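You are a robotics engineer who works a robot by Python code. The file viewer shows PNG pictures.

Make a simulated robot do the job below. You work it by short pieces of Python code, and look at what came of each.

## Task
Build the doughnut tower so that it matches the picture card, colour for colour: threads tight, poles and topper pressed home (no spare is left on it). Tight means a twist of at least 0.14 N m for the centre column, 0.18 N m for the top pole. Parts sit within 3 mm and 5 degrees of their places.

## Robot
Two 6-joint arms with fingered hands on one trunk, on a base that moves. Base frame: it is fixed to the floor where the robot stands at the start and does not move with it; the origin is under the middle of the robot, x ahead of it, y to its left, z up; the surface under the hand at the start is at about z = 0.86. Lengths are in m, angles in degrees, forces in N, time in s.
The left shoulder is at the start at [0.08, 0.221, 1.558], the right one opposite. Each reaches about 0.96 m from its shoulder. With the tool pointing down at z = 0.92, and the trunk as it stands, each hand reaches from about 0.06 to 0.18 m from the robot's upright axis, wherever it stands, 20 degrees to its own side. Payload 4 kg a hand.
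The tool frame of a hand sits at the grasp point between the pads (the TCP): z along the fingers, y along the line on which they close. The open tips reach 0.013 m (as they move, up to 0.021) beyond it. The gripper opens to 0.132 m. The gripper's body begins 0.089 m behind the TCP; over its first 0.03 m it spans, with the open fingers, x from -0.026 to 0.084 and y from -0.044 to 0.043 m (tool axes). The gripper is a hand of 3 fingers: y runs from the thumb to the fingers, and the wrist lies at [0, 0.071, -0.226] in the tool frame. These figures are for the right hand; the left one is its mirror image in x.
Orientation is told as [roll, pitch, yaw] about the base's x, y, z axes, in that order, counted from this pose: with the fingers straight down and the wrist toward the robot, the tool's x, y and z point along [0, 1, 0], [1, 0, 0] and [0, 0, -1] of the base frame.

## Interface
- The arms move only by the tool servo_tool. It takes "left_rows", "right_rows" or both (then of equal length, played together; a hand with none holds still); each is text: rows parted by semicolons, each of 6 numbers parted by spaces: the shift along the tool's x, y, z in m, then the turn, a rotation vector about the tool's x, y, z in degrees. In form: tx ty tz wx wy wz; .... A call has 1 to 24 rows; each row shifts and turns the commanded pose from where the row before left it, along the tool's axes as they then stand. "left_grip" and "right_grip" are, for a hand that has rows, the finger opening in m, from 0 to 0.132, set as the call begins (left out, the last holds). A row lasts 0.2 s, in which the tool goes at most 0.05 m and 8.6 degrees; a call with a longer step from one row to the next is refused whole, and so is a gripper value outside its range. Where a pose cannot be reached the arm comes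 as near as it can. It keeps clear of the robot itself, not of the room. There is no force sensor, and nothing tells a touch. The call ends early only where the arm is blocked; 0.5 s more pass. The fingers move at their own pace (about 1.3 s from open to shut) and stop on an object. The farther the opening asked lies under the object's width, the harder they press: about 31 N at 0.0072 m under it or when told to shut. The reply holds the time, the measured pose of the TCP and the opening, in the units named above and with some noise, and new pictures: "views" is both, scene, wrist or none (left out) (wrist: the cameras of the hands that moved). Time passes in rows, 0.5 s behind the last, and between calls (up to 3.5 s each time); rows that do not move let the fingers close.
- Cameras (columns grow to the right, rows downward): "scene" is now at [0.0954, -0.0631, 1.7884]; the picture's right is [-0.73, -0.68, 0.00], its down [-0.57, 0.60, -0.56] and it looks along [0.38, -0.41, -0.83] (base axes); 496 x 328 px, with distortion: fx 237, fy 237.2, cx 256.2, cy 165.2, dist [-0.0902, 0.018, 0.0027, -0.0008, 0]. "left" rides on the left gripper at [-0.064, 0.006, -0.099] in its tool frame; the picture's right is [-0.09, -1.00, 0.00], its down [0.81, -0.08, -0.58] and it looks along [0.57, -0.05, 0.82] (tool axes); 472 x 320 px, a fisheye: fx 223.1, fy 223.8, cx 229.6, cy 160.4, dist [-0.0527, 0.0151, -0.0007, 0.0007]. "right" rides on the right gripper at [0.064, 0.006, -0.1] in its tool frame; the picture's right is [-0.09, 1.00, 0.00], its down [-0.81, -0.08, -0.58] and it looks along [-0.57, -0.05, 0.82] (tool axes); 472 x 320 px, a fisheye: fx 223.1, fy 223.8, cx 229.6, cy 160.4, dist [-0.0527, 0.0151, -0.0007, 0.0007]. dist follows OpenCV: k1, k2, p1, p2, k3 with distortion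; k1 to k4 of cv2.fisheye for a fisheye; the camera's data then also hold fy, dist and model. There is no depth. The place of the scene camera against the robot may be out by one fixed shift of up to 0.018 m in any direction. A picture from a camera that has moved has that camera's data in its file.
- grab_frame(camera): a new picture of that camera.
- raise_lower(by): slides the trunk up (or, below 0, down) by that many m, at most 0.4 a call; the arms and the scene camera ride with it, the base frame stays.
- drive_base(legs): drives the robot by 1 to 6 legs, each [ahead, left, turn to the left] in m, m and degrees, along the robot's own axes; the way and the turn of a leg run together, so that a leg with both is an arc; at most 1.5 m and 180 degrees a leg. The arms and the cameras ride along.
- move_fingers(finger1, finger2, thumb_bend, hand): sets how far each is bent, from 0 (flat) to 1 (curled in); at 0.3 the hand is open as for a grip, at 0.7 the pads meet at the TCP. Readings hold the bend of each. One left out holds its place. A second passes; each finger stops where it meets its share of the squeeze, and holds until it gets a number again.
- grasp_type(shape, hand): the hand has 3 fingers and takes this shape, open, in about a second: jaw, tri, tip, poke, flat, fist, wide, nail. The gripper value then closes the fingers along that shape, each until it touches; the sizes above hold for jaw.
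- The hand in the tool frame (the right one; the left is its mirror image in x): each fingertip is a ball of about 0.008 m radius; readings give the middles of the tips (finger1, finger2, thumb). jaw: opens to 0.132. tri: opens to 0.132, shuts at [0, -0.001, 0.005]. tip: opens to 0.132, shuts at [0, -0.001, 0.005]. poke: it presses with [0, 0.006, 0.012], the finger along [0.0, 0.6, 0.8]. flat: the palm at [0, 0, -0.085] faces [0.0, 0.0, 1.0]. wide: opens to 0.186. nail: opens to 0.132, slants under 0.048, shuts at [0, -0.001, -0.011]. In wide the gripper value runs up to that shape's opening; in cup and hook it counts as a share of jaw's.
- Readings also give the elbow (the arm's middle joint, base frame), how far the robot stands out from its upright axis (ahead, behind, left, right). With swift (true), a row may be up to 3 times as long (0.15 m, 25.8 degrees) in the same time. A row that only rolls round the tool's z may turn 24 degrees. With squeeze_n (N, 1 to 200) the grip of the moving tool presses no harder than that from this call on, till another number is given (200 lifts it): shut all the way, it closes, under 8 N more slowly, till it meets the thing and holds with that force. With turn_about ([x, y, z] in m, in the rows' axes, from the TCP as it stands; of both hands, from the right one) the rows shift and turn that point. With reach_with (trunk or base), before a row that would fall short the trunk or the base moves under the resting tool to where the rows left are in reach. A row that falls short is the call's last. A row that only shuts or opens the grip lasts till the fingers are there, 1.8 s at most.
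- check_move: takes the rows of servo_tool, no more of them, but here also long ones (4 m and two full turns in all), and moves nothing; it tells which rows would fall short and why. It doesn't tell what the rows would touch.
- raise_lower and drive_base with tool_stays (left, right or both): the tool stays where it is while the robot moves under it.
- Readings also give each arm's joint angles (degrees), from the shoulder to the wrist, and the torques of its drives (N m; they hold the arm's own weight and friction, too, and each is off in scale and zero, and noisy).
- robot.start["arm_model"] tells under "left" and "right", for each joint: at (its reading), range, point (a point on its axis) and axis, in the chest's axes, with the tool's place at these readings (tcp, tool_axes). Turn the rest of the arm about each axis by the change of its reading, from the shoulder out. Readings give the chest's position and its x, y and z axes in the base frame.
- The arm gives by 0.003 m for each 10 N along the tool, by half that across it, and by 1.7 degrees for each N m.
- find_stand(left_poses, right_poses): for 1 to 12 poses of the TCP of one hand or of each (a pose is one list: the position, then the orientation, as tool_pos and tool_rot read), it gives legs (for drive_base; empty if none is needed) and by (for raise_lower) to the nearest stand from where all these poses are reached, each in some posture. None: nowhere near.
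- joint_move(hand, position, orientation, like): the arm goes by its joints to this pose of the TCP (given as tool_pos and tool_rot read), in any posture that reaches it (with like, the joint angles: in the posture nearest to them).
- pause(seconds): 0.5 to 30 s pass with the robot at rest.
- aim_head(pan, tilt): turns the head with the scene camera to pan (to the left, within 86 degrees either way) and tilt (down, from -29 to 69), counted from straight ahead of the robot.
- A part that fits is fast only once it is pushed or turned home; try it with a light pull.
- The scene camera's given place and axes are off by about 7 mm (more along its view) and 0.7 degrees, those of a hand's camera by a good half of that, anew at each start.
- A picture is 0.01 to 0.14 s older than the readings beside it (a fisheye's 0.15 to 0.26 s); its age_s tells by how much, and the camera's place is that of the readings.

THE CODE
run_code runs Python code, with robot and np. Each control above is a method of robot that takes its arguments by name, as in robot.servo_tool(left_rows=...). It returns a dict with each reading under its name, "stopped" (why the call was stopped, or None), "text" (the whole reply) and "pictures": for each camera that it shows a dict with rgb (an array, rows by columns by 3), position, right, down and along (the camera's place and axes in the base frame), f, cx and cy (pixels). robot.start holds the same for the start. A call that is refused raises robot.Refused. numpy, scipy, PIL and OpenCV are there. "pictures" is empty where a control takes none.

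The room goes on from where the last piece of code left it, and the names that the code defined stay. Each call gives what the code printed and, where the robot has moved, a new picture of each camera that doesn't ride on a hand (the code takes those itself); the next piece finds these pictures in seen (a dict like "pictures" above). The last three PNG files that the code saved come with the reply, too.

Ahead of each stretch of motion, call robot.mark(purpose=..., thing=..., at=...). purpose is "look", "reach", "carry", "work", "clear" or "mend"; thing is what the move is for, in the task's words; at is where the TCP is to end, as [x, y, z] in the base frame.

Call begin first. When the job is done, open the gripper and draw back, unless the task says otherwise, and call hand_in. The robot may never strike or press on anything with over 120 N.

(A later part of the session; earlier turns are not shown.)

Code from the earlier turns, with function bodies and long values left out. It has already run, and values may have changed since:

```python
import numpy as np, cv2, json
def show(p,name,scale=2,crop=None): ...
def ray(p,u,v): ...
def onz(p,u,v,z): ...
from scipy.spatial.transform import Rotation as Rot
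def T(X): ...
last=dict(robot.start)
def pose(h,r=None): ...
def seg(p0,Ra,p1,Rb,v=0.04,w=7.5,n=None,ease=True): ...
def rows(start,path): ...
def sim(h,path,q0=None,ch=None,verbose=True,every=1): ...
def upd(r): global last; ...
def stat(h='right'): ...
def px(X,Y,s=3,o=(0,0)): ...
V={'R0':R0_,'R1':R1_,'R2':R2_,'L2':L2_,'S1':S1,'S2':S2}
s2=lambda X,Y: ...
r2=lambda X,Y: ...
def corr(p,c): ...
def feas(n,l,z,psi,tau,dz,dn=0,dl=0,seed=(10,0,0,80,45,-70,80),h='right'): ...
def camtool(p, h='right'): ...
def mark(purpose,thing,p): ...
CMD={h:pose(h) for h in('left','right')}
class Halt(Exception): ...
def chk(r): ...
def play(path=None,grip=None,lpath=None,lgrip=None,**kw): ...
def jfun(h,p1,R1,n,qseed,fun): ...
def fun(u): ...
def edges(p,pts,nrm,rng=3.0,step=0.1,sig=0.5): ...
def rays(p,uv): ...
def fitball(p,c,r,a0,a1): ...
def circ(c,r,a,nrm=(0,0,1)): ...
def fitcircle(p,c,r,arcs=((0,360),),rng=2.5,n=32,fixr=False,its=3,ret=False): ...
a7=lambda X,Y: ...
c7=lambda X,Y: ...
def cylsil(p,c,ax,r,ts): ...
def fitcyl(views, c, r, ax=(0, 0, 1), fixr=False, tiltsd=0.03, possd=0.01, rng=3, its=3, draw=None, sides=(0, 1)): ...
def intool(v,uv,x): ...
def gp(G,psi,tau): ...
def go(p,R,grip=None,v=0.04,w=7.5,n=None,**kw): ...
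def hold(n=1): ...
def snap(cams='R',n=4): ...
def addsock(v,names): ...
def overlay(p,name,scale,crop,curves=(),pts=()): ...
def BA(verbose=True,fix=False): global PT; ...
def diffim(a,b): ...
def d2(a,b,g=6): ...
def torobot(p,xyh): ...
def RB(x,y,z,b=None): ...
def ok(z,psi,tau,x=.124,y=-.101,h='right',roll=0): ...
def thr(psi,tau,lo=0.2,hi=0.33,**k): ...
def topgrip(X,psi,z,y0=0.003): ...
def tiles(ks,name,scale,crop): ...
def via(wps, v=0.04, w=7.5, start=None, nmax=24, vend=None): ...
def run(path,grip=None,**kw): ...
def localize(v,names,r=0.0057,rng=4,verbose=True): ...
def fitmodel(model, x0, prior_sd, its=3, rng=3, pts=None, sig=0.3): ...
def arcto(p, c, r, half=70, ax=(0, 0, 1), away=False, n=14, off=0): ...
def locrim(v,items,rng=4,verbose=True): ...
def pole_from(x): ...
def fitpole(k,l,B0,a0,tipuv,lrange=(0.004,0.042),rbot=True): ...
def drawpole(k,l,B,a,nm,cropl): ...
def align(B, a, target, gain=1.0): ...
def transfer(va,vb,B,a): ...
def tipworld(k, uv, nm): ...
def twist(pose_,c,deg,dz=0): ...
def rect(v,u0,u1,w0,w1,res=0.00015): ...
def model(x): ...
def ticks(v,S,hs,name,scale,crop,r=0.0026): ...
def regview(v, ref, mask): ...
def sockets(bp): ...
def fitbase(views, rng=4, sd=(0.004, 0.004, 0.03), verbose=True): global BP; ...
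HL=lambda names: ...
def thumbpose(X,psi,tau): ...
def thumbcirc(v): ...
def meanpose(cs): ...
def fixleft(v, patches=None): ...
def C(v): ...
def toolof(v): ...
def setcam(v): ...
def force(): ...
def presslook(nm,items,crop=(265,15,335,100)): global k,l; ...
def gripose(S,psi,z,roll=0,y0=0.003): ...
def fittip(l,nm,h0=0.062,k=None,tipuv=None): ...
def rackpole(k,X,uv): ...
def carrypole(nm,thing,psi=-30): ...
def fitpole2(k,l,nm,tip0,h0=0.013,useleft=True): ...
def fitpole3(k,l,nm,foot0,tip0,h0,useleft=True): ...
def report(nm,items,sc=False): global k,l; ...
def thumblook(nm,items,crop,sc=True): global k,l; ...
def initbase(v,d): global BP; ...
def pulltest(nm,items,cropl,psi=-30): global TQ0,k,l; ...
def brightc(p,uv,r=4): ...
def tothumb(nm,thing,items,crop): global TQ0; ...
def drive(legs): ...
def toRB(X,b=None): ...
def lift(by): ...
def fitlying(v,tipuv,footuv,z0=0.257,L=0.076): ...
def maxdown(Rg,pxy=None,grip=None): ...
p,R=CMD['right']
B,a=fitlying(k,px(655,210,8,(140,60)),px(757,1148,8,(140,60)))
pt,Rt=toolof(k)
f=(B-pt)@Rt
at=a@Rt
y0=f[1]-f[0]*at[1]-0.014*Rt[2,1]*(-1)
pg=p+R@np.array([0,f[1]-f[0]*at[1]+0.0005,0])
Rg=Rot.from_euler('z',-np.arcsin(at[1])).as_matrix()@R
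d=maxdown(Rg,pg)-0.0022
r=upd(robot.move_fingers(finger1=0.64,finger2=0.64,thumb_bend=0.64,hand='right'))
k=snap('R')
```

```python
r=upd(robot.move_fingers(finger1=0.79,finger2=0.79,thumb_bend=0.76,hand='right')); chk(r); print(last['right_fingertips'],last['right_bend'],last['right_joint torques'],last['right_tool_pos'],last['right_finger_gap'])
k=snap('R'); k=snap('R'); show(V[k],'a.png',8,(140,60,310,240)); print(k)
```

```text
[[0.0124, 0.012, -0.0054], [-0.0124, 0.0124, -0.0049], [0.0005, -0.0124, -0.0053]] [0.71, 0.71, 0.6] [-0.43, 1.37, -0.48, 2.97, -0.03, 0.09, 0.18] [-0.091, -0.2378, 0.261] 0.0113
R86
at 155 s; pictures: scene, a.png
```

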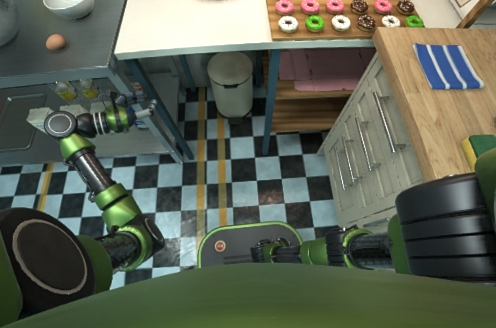

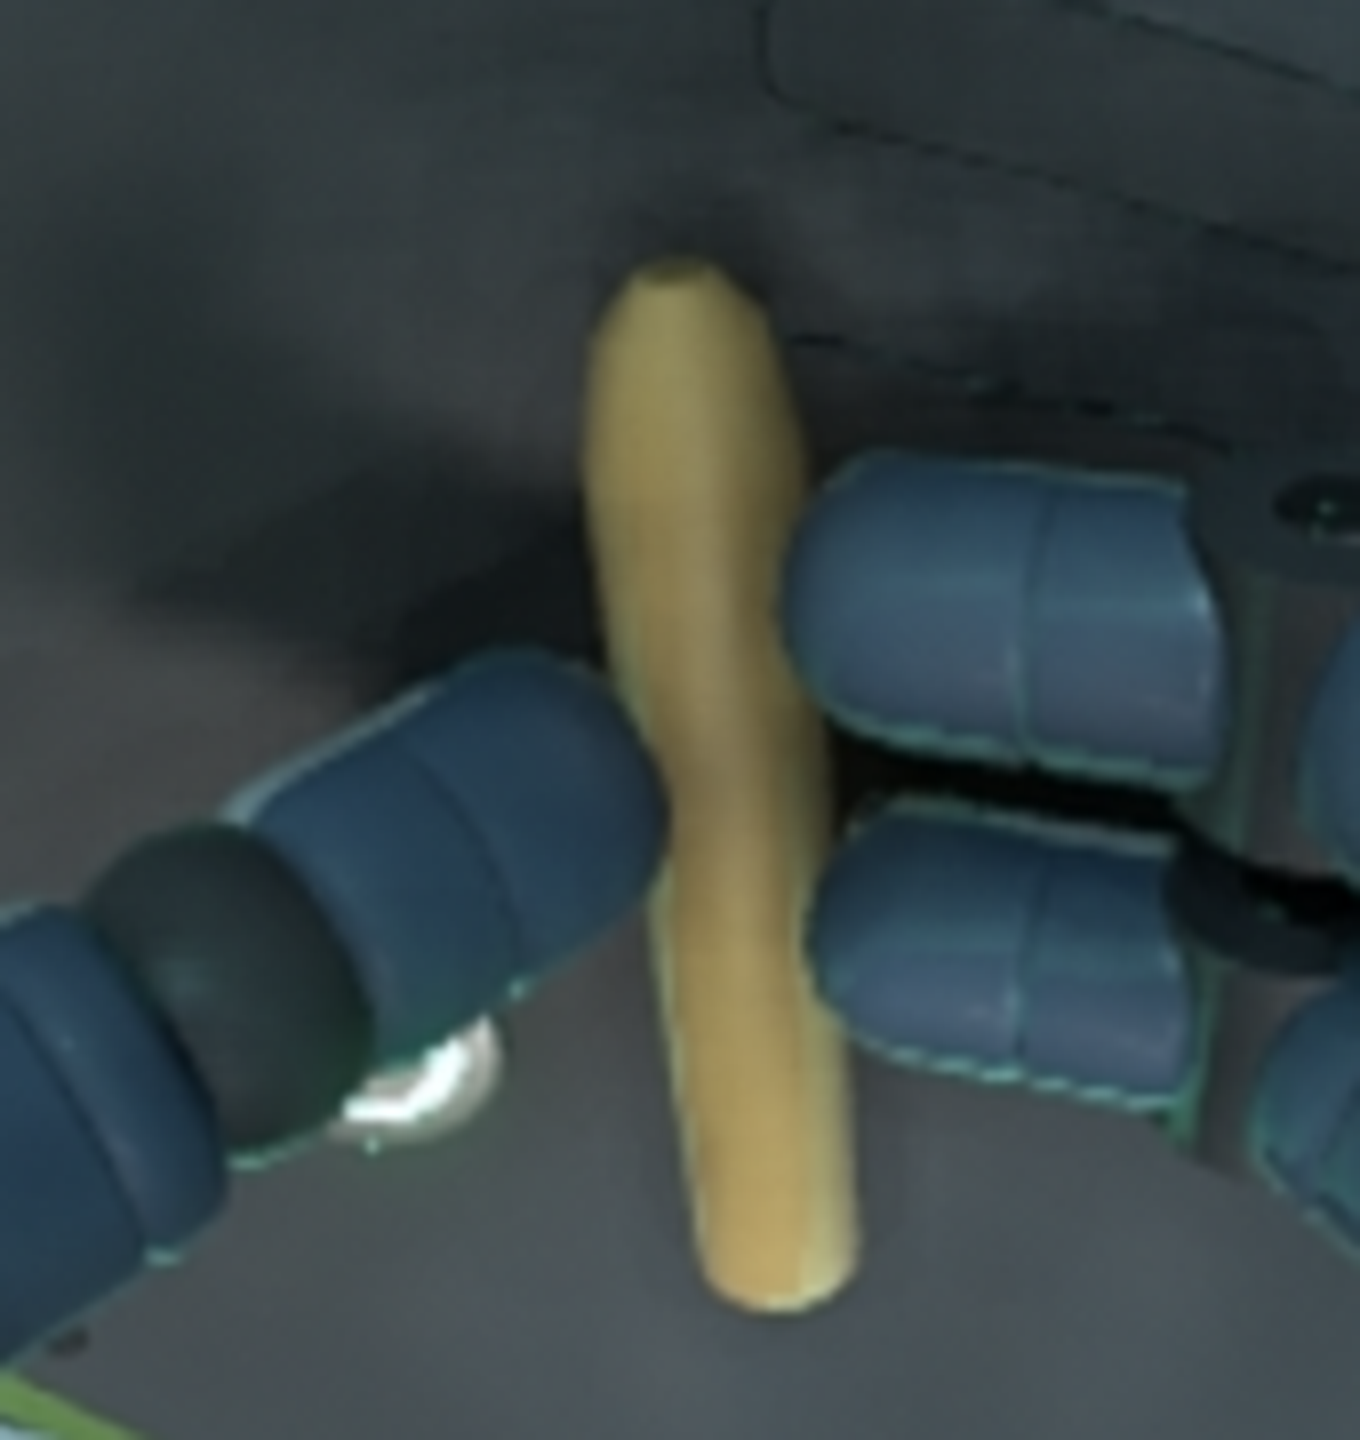

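```python
p,R=CMD['right']
play([(p+[0,0,z],R) for z in(0.003,0.008,0.014)]); stat(); print(last['right_fingertips'],last['right_bend'],last['right_joint torques'])
k=snap('R'); show(V[k],'a.png',8,(140,60,310,240)); print(k)
```

```text
right T [-0.0267 -0.2536  0.2728] psi,tau,roll [-162.1    0.    -2.3] err mm [0.3 0.8 1.9] deg [-0.04 -0.23 -0.  ] gap 0.0082 q [-85.7, -10.8, 0.0, 55.7, -14.8, -85.1, -15.3] chest z 1.14 t 155.9
[[0.0122, 0.01, -0.0051], [-0.0122, 0.0103, -0.0054], [0.0007, -0.0092, -0.006]] [0.72, 0.72, 0.62] [-0.31, 1.89, -0.53, 3.99, -0.15, -0.69, 0.12]
R87
at 156 s; pictures: scene, a.png
```

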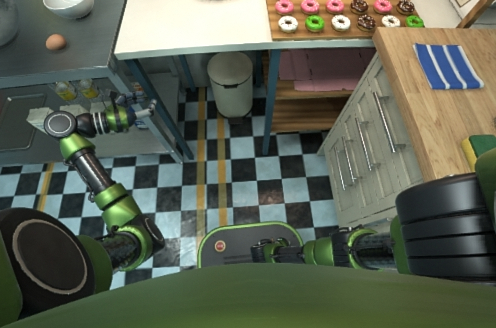

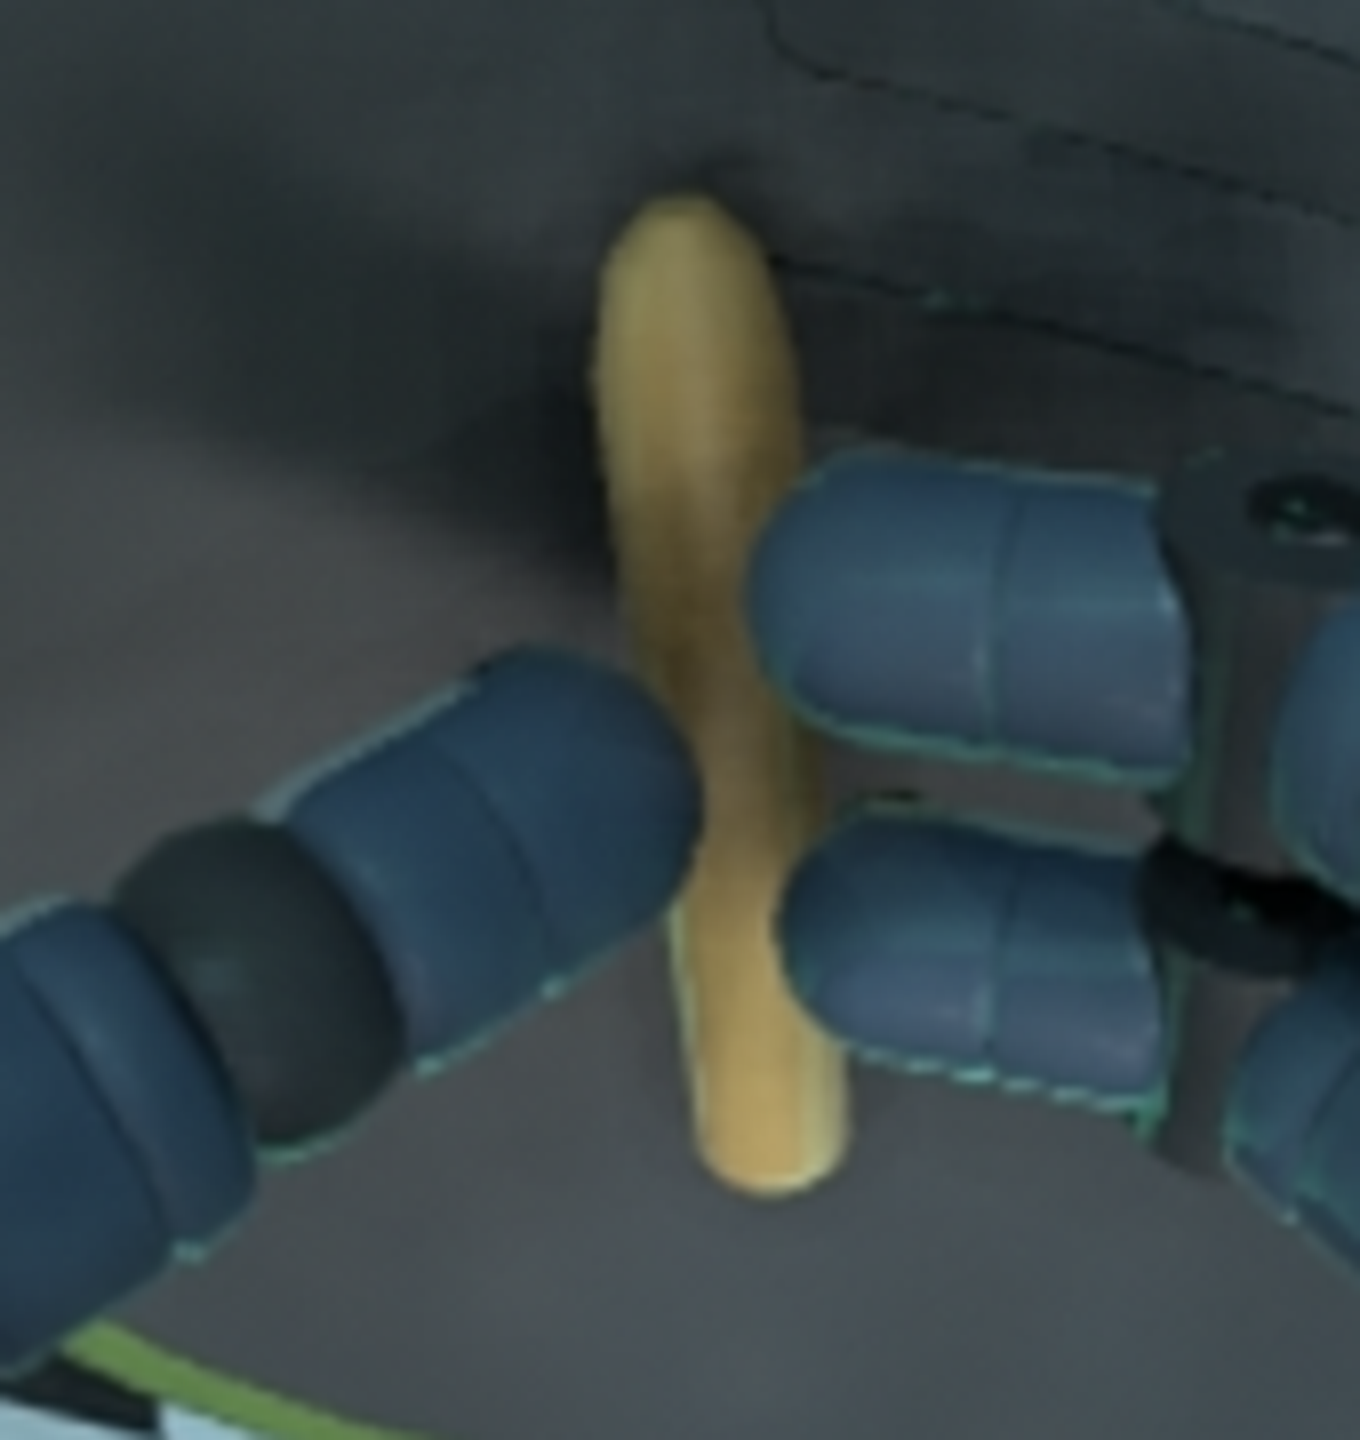

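```python
ks=['R66','R68','R71','R72','R73','R75','R76','R80','R84','R87']
print([kk for kk in V if kk.startswith('R7') or kk.startswith('R8')])
ims=[np.asarray(V[kk]['rgb'])[60:230,200:440] for kk in ['R66','R68','R71','R73','R76','R80']]
show(np.concatenate([np.concatenate(ims[:3],1),np.concatenate(ims[3:],1)],0),'a.png',2.7)
p,R=CMD['right']
for g in(None,0.0,0.024,0.06):
    print(g,round(maxdown(R,None,g)*1000,1))
```

```text
['R7', 'R8', 'R70', 'R71', 'R72', 'R73', 'R74', 'R75', 'R76', 'R77', 'R78', 'R79', 'R80', 'R81', 'R82', 'R83', 'R84', 'R85', 'R86', 'R87']
None 10.9
0.0 10.9
0.024 10.9
0.06 10.9
at 156 s; pictures: scene, a.png
```

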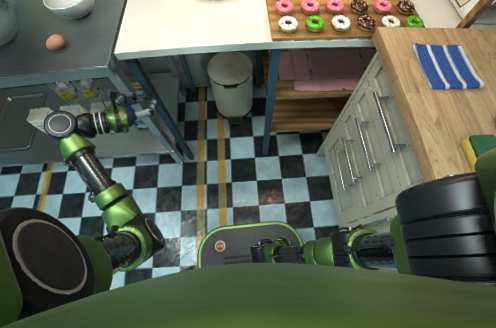

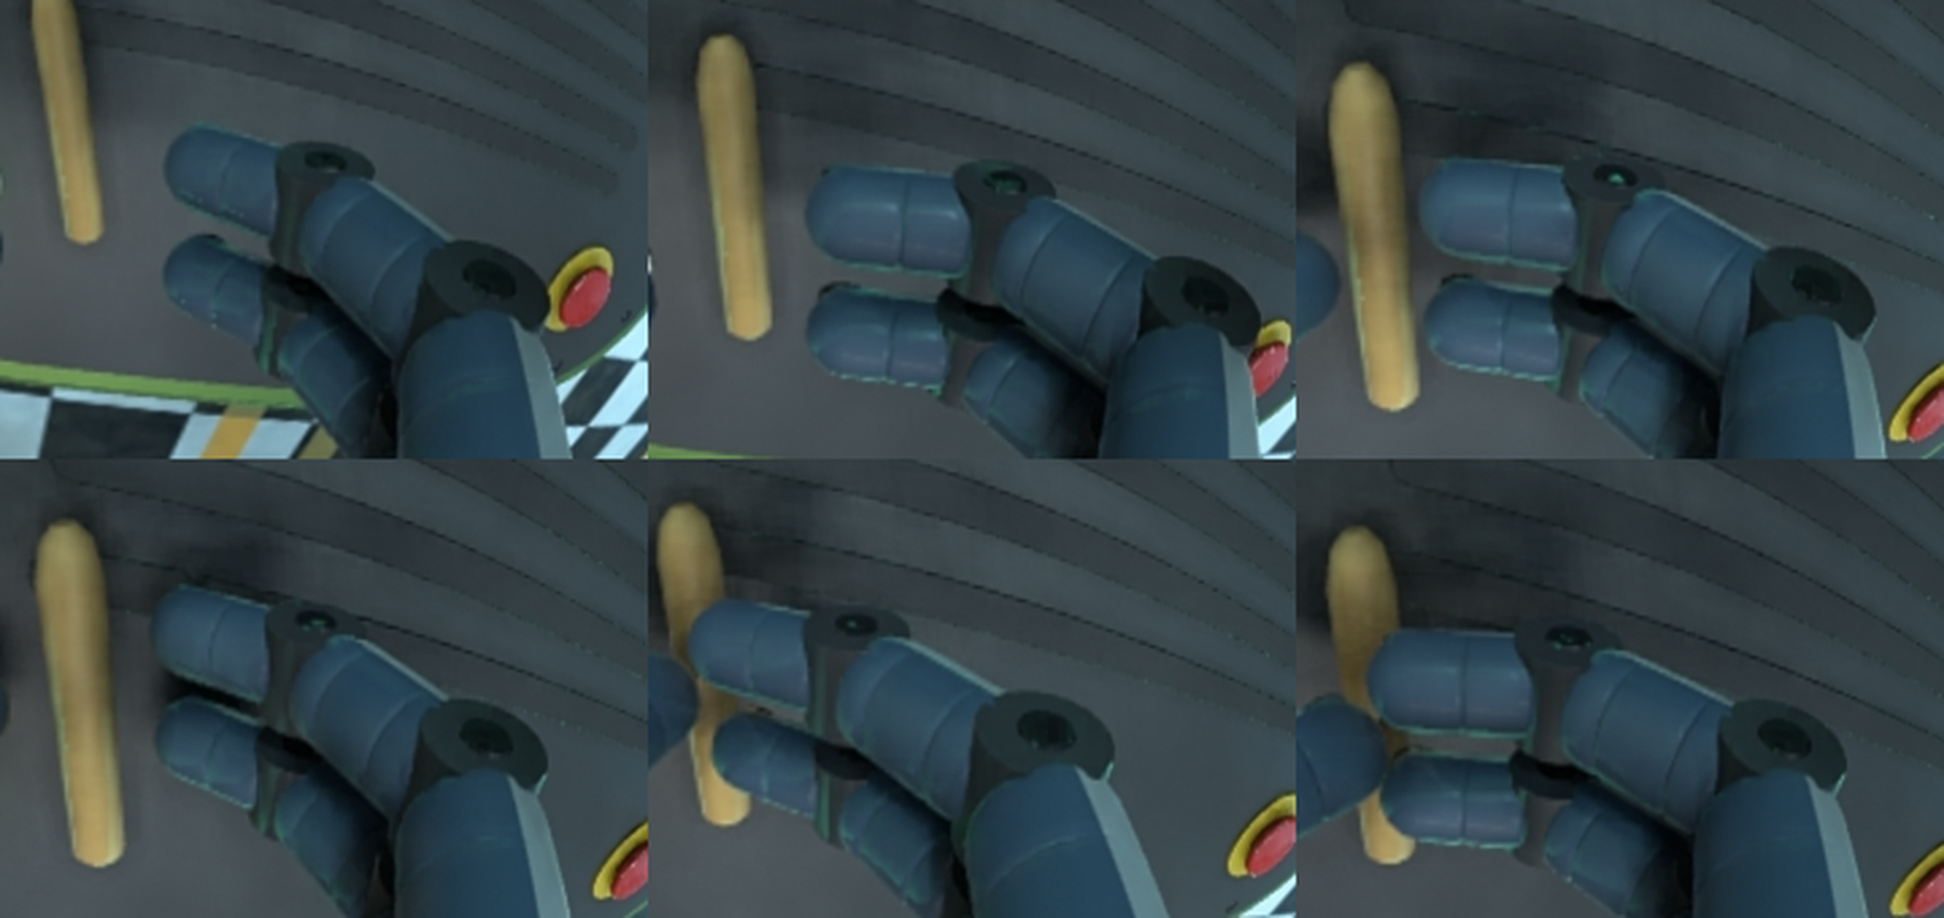

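```python
D={'R66':((324,161),(487,278),(0.0229,0.0045)),'R68':((357,181),(557,297),(0.0197,-0.0105)),'R71':((318,177),(521,281),(0.014,-0.0067)),
   'R73':((314,163),(487,279),(0.0207,0.0035)),'R76':((207,165),(399,272),(0.001,0.0015)),'R80':((272,179),(489,280),(0.0064,-0.0095))}
def onx(v,uv,x):
    c=C(v); pt,Rt=toolof(v); o=(c['position']-pt)@Rt; d=ray(c,*uv)@Rt; return (o+d*(x-o[0])/d[0])[1:]
for xd in(0.019,0.020,0.021,0.022,0.023,0.024):
    print('x',xd)
    o=[]
    for v,(a,b,t) in D.items():
        A=onx(v,px(*a,2.7,(200,60)),xd); B_=onx(v,px(*b,2.7,(200,60)),xd+0.001); t=np.array(t)
        o.append('%s L3 %.1f a3 %.0f L2 %.1f a2 %.0f'%(v,1000*np.linalg.norm(A-t),np.degrees(np.arctan2(A[0]-t[0],t[1]-A[1])),1000*np.linalg.norm(A-B_),np.degrees(np.arctan2(B_[0]-A[0],A[1]-B_[1]))))
    print('  '+' | '.join(o))
```

```text
x 0.019
  R66 L3 21.3 a3 47 L2 34.2 a2 17 | R68 L3 22.5 a3 74 L2 34.6 a2 27 | R71 L3 23.1 a3 68 L2 33.8 a2 32 | R73 L3 21.2 a3 48 L2 34.4 a2 20 | R76 L3 22.0 a3 59 L2 34.8 a2 29 | R80 L3 22.7 a3 75 L2 34.3 a2 36
x 0.02
  R66 L3 22.1 a3 41 L2 33.3 a2 17 | R68 L3 22.2 a3 68 L2 33.7 a2 27 | R71 L3 23.2 a3 63 L2 32.9 a2 31 | R73 L3 22.0 a3 43 L2 33.5 a2 20 | R76 L3 22.8 a3 54 L2 33.9 a2 29 | R80 L3 22.7 a3 70 L2 33.4 a2 36
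x 0.021
  R66 L3 23.2 a3 36 L2 32.5 a2 17 | R68 L3 22.1 a3 63 L2 32.8 a2 27 | R71 L3 23.4 a3 58 L2 32.0 a2 31 | R73 L3 23.1 a3 38 L2 32.6 a2 20 | R76 L3 23.8 a3 50 L2 33.0 a2 29 | R80 L3 22.9 a3 65 L2 32.6 a2 35
x 0.022
  R66 L3 24.4 a3 32 L2 31.6 a2 17 | R68 L3 22.2 a3 57 L2 31.9 a2 27 | R71 L3 23.9 a3 53 L2 31.2 a2 31 | R73 L3 24.2 a3 33 L2 31.7 a2 20 | R76 L3 24.9 a3 45 L2 32.1 a2 29 | R80 L3 23.2 a3 60 L2 31.7 a2 35
x 0.023
  R66 L3 25.7 a3 28 L2 30.7 a2 17 | R68 L3 22.5 a3 52 L2 31.0 a2 27 | R71 L3 24.4 a3 49 L2 30.3 a2 31 | R73 L3 25.5 a3 29 L2 30.9 a2 20 | R76 L3 26.1 a3 42 L2 31.2 a2 29 | R80 L3 23.7 a3 56 L2 30.8 a2 35
x 0.024
  R66 L3 27.2 a3 24 L2 29.8 a2 16 | R68 L3 23.0 a3 47 L2 30.1 a2 27 | R71 L3 25.2 a3 44 L2 29.4 a2 31 | R73 L3 27.0 a3 26 L2 30.0 a2 19 | R76 L3 27.4 a3 38 L2 30.3 a2 29 | R80 L3 24.3 a3 51 L2 29.9 a2 35
at 156 s; pictures: none, as the robot has not moved
```

```python
p,R=CMD['right']
Rg=R@Rot.from_euler('x',23,degrees=True).as_matrix(); pg=p+[0,0,0.02]
path=seg(p,R,pg,Rg,n=4); print(robot.check_move(right_rows=rows(CMD['right'],path))['text'][:100]); sim('right',path[-1:])
play(path,squeeze_n=30); stat(); print(last['stands out'])
for i in range(3):
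    r=upd(robot.move_fingers(finger1=0.76,finger2=0.76,thumb_bend=0.58,hand='right')); chk(r); print(last['right_fingertips'],last['right_bend'])
    if last['right_fingertips'][2][2]>0.005: break
k=snap('R'); k=snap('R'); show(V[k],'a.png',4,(100,40,380,280)); print(k)
```

```text
every row is in reach
right fingertips at the last pose, as now bent (base frame): [[-0.103, -0.23, 
0 [-91.  15.  12. -15. -91.  -8.] err 1.4 elbow [-0.073 -0.226  0.788] wrist [-0.075 -0.103  0.467]
right T [-0.0287 -0.2554  0.2918] psi,tau,roll [-161.7    0.2  -25. ] err mm [-1.7 -1.1  0.9] deg [0.19 0.04 0.31] gap 0.0081 q [-92.6, 11.9, 0.0, 19.0, -13.8, -94.9, -7.9] chest z 1.1397 t 157.2
[0.609, 0.29, 0.5, 0.295]
[[0.0117, -0.0014, -0.0016], [-0.012, -0.002, -0.0015], [0.0002, -0.0298, 0.0043]] [0.76, 0.76, 0.57]
[[0.0117, -0.0014, -0.0016], [-0.012, -0.002, -0.0015], [0.0002, -0.0298, 0.0043]] [0.76, 0.76, 0.57]
[[0.0117, -0.0014, -0.0016], [-0.012, -0.002, -0.0015], [0.0002, -0.0298, 0.0043]] [0.76, 0.76, 0.57]
R89
at 160 s; pictures: scene, a.png
```

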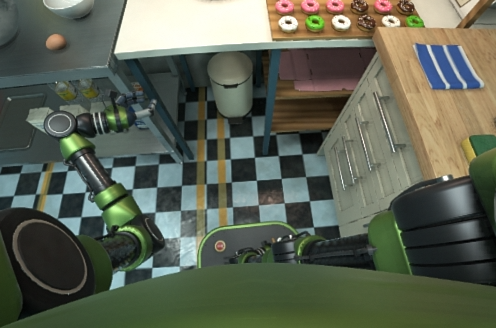

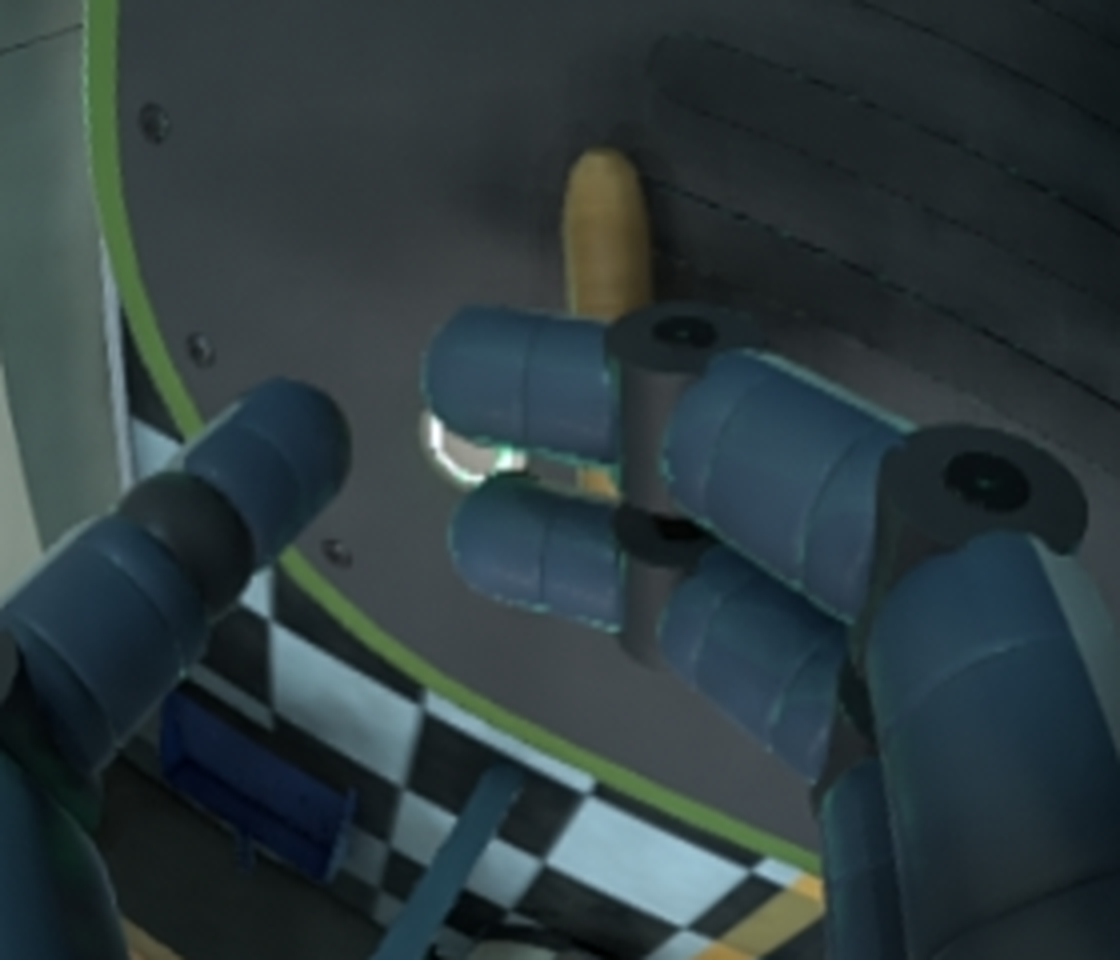

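```python
r=upd(robot.raise_lower(by=-0.08,tool_stays='right')); chk(r); CMD['left']=(CMD['left'][0]+[0,0,-0.08],CMD['left'][1]); stat(); print(last['stands out'])
p,R=CMD['right']; tp=np.array(last['right_fingertips']); print(tp)
pm,Rm=pose('right')
for roll in(-15,-12,-9,-6,-3,0,3,6,9):
    Rg=R@Rot.from_euler('x',roll,degrees=True).as_matrix(); d=maxdown(Rg,p+R[:,1]*0.015)
    print(25+roll,round(d*1000,1),'tips z',((pm[2]-d+(tp@Rg.T)[:,2])*1000).round(1))
```

```text
!! right hand out of reach, approached as far as the arm can row 1
right T [-0.0285 -0.2553  0.2932] psi,tau,roll [-161.9   -0.2  -25.2] err mm [-1.5 -1.   2.3] deg [ 0.12 -0.37  0.28] gap 0.0159 q [-92.8, -2.4, 0.0, 52.2, -15.0, -113.4, -12.3] chest z 1.0942 t 161.6
[0.609, 0.29, 0.499, 0.295]
[[ 0.0117 -0.0014 -0.0016]
 [-0.012  -0.002  -0.0015]
 [ 0.0002 -0.0298  0.0043]]
10 26.3 tips z [268.8 268.7 268. ]
13 28.1 tips z [267.  266.9 267.7]
16 29.7 tips z [265.5 265.5 267.7]
19 30.6 tips z [264.6 264.6 268.3]
22 30.9 tips z [264.3 264.4 269.5]
25 29.7 tips z [265.6 265.7 272.3]
28 28.7 tips z [266.6 266.7 274.7]
31 21.6 tips z [273.8 273.9 283.4]
34 8.1 tips z [287.2 287.4 298.3]
at 162 s; pictures: scene
```

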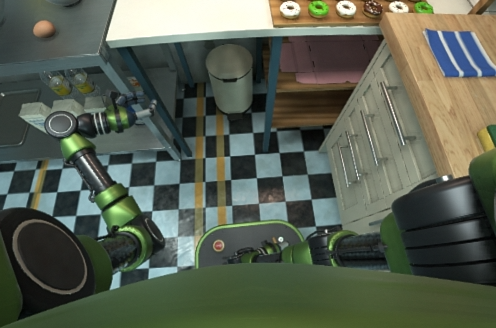

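```python
CMD['left']=pose('left'); 
r=upd(robot.move_fingers(finger1=0.82,finger2=0.82,thumb_bend=0.42,hand='right')); chk(r); print(last['right_fingertips'],last['right_bend'])
CMD['right']=(pose('right')[0],CMD['right'][1])
c=C('R87'); t=onz(c,*px(683,208,8,(140,60)),0.2595); f=onz(c,*px(770,1140,8,(140,60)),0.2595); print(t,f,np.linalg.norm(t-f))
k=snap('R'); show(V[k],'b.png',4,(100,40,380,280))
p,R=CMD['right']; Rg=R@Rot.from_euler('x',-3,degrees=True).as_matrix()
yh=Rg[:,1]*[1,1,0]; yh/=np.linalg.norm(yh); axp=(t-f)/np.linalg.norm(t-f); print('axis in tool',axp@Rg)
tp=np.array(last['right_fingertips']); fo=(tp[:2].mean(0)@Rg.T)@yh; print(fo)
pg=f+axp*0.047+yh*(0.0135-fo); pg[2]=p[2]
print(T(pg-p)*1000,'maxdown',maxdown(Rg,pg),'need',p[2]-0.2588)
go(pg-[0,0,0.018],Rg,n=4); stat()
k=snap('R'); show(V[k],'a.png',8,(110,50,290,230)); print(k)
```

```text
[[0.0121, -0.0106, -0.0125], [-0.0119, -0.011, -0.0122], [0.0, -0.0545, 0.0036]] [0.82, 0.82, 0.42]
[-0.1182 -0.2426  0.2595] [-0.0421 -0.2385  0.2595] 0.07621498728368406
axis in tool [1.     0.0058 0.0015]
-0.005334047273034806
[-3.0435 17.4474  0.    ] maxdown 0.035937500000000004 need 0.03430000000000005
right T [-0.0305 -0.2379  0.2739] psi,tau,roll [-161.9    0.   -22.4] err mm [ 1.2 -0.2 -1.2] deg [-0.13 -0.26  0.2 ] gap 0.0332 q [-92.6, 1.1, 0.0, 45.4, -14.2, -107.4, -11.5] chest z 1.0941 t 163.8
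R91
at 164 s; pictures: scene, b.png, a.png
```

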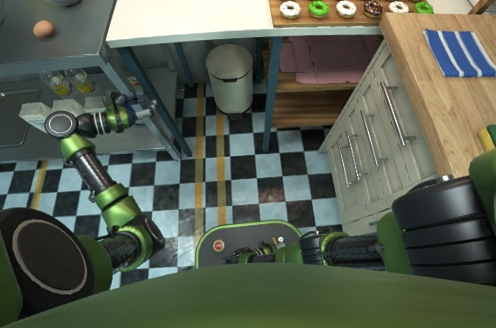

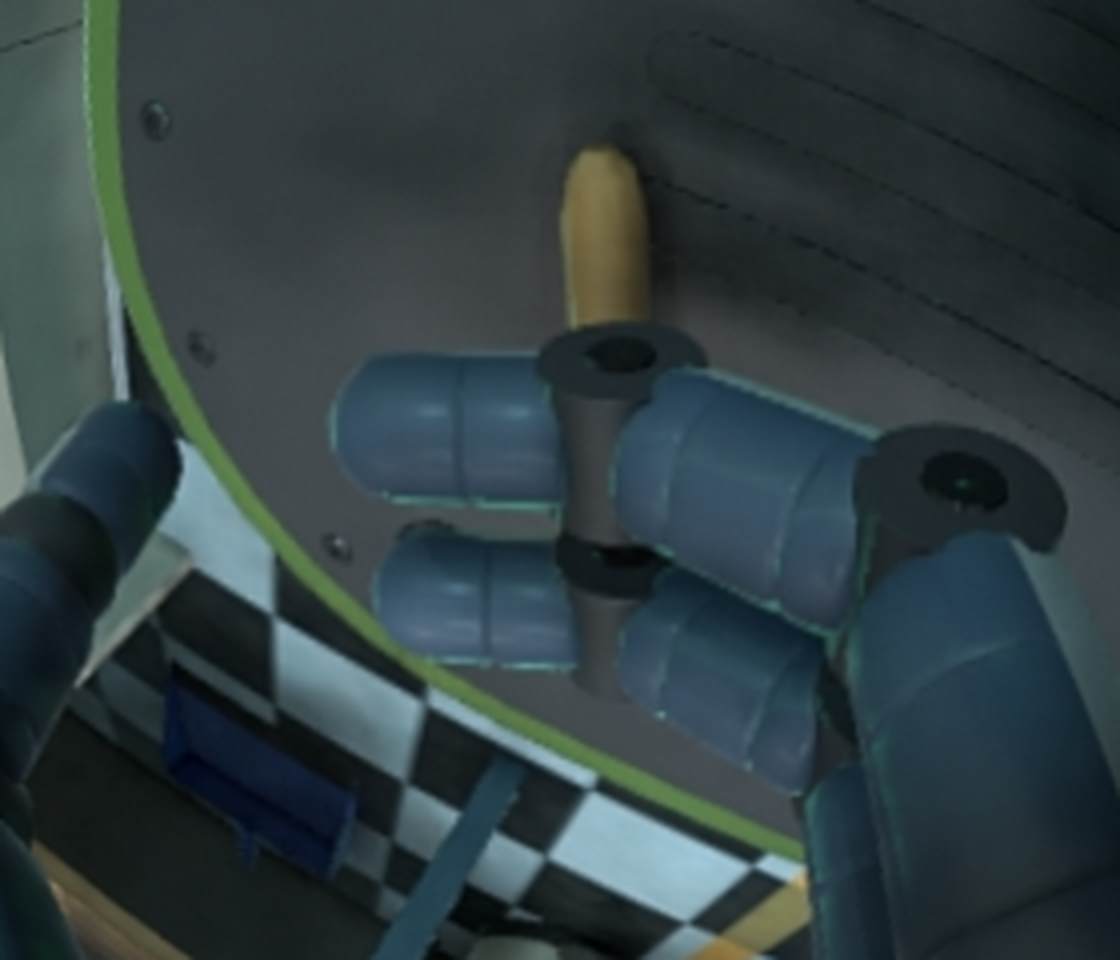

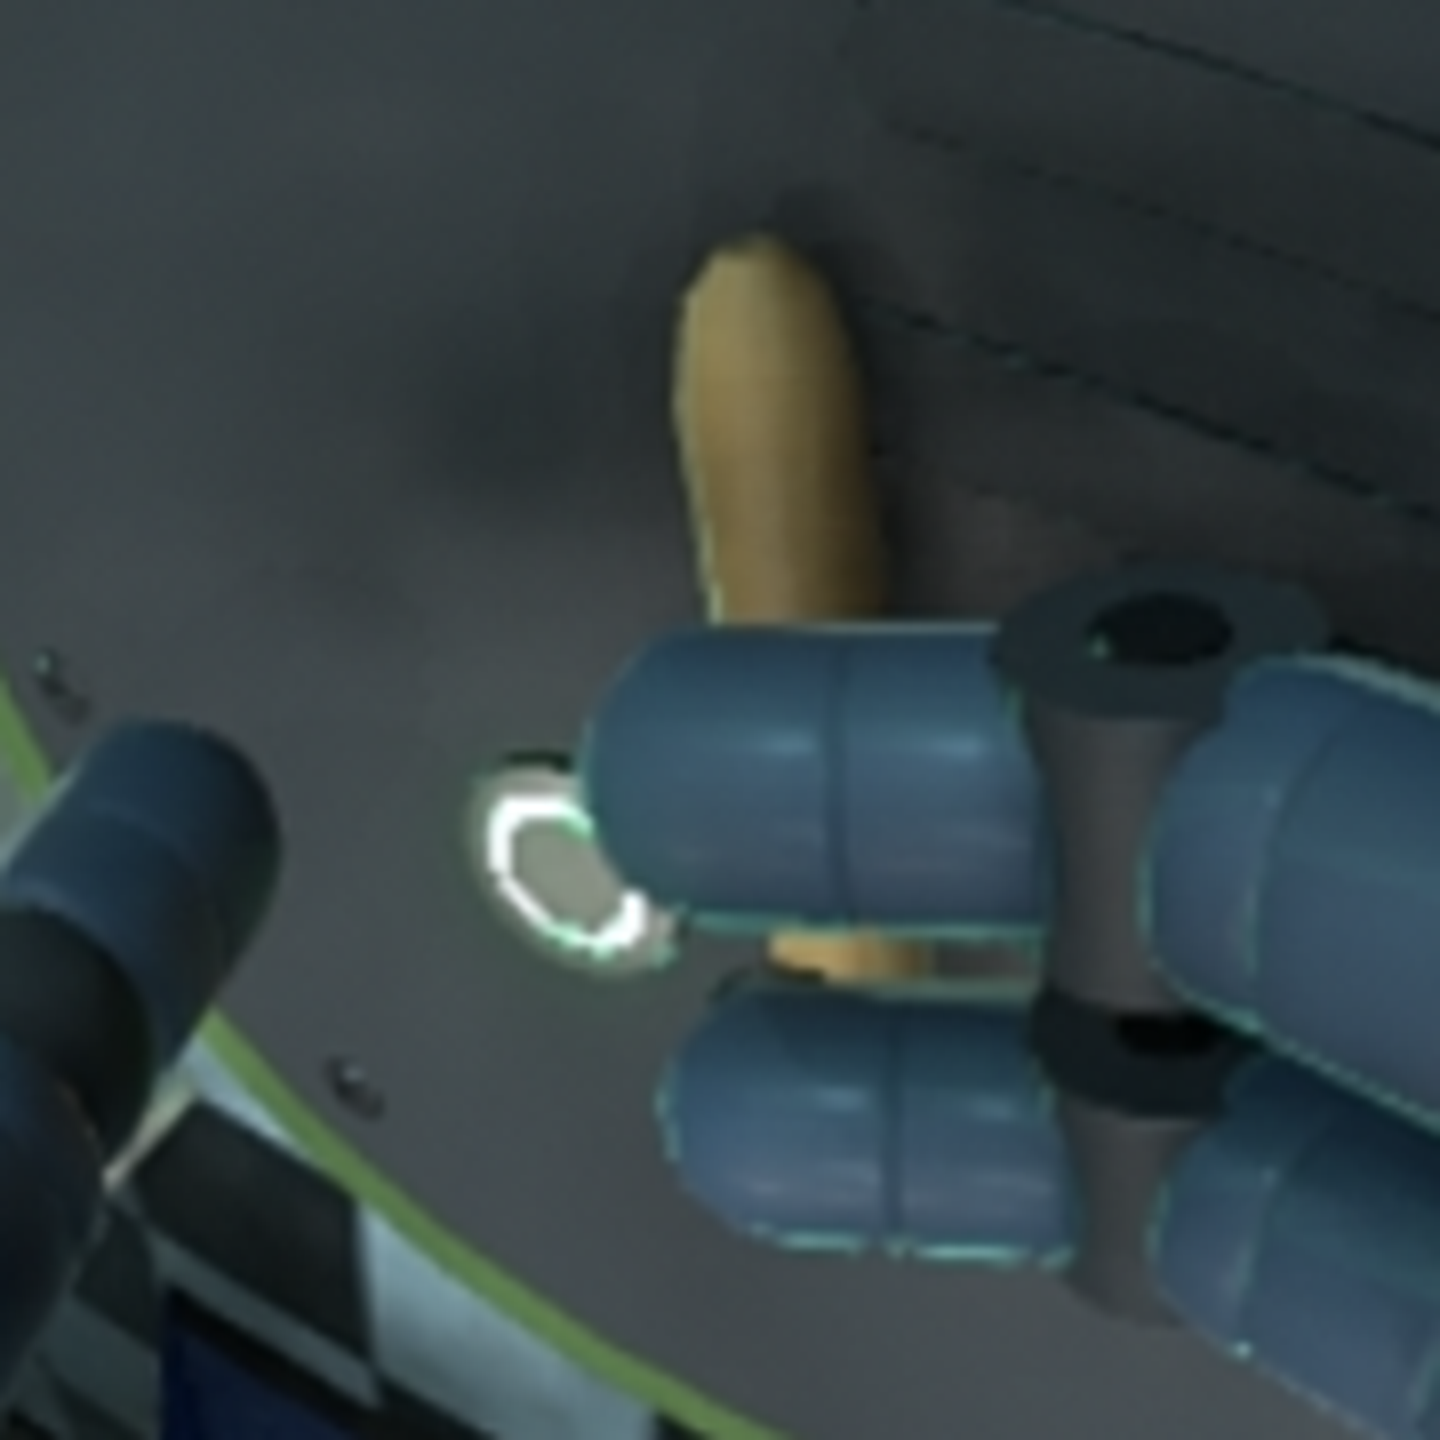

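```python
c=C(k); pt,Rt=toolof(k); print(pt,pose('right')[0])
zp=0.2595+(pt[2]-pose('right')[0][2])
t2=onz(c,*px(745,245,8,(110,50)),zp); m2=onz(c,*px(853,950,8,(110,50)),zp); a2=(t2-m2)/np.linalg.norm(t2-m2)
print('tip rel',((t2-pt)@np.array([Rt[:,0],yh]).T*1000).round(1),'mid',((m2-pt)@np.array([Rt[:,0],yh]).T*1000).round(1))
p,R=CMD['right']; Rg=R@Rot.from_euler('x',-1.5,degrees=True).as_matrix()
G=t2-a2*0.029; fo=(np.array(last['right_fingertips'])[:2].mean(0)@Rg.T)@yh
dy=(G-pt)@yh+0.0138-fo; print('dy',dy)
pg=p+yh*dy; d=maxdown(Rg,pg)-0.0021; print(d,pose('right')[0][2]-d)
play([(pg-[0,0,z],Rg) for z in(0.004,0.009,d-0.0015,d)],squeeze_n=5); stat(); print(last['right_fingertips'],last['right_joint torques'])
k=snap('R'); show(V[k],'a.png',8,(110,50,290,230)); print(k)
```

```text
[-0.0899 -0.2239  0.2735] [-0.0891 -0.2227  0.2739]
tip rel [ 30.2 -17.9] mid [-24.8 -17.4]
dy 0.0018897419382767414
0.016962500000000002 0.2569375
right T [-0.0323 -0.2334  0.2579] psi,tau,roll [-161.9   -0.2  -20.7] err mm [-0.   2.5 -0.2] deg [ 0.12 -0.37  0.27] gap 0.0337 q [-92.5, 3.5, 0.0, 39.1, -13.7, -102.1, -10.4] chest z 1.0941 t 165.0
[[0.0121, -0.0106, -0.0125], [-0.0119, -0.011, -0.0122], [0.0, -0.0545, 0.0036]] [-0.53, 7.03, -0.49, 3.31, -0.03, -0.79, 0.16]
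R92
at 165 s; pictures: scene, a.png
```

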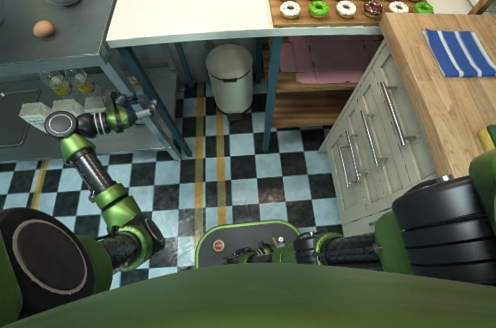

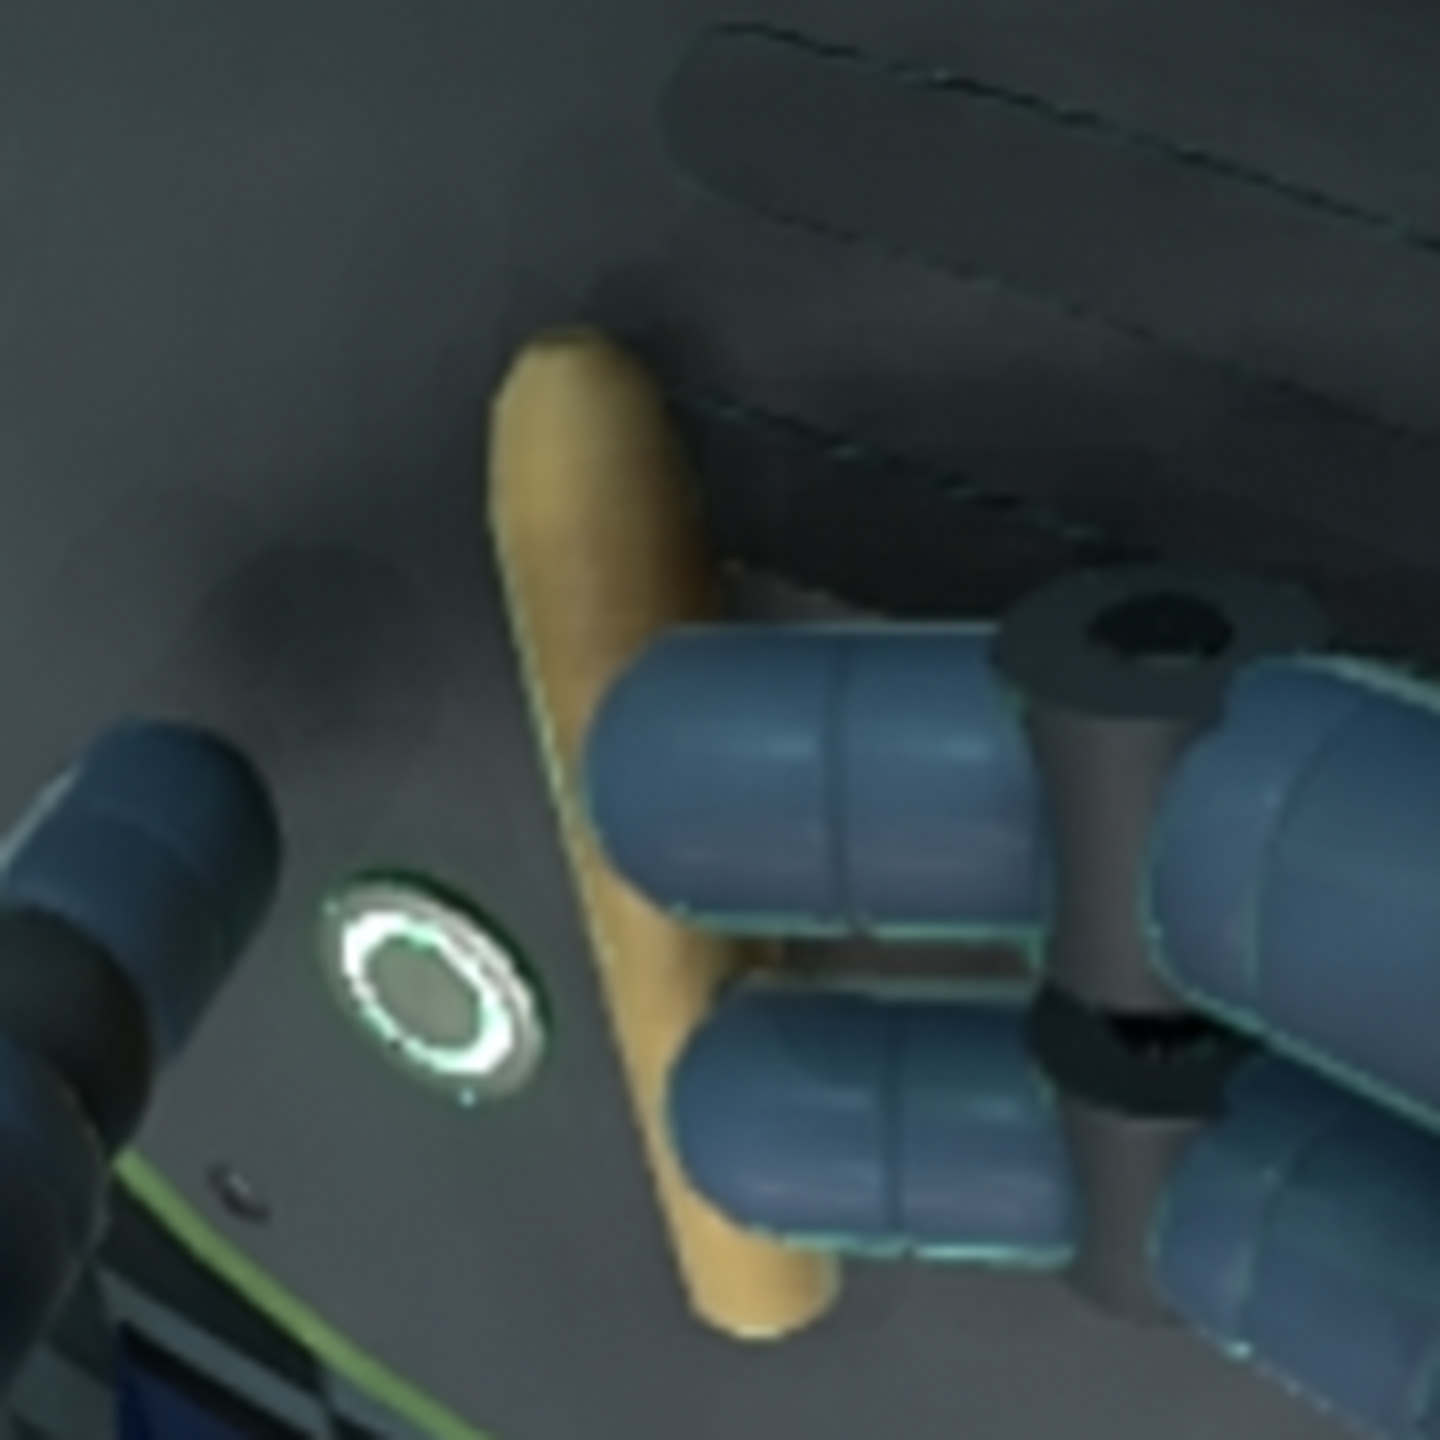

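```python
def fst():
    p,R=pose('right'); tp=np.array(last['right_fingertips']); print('tips',tp.tolist(),'bend',last['right_bend'],'z world',((p+tp@R.T)[:,2]*1000).round(1),'tcp',p[2],'tq',last['right_joint torques'])
r=upd(robot.move_fingers(finger1=0.77,finger2=0.77,hand='right')); chk(r); fst()
k=snap('R'); k=snap('R'); show(V[k],'a.png',8,(110,50,290,230)); print(k)
```

```text
tips [[0.0124, -0.0046, -0.0065], [-0.0115, -0.0051, -0.0056], [0.0, -0.0545, 0.0036]] bend [0.78, 0.78, 0.42] z world [265.6 265.  273.8] tcp 0.2579 tq [-0.47, 6.56, -0.67, 3.35, -0.12, -0.86, 0.15]
R94
at 166 s; pictures: scene, a.png
```

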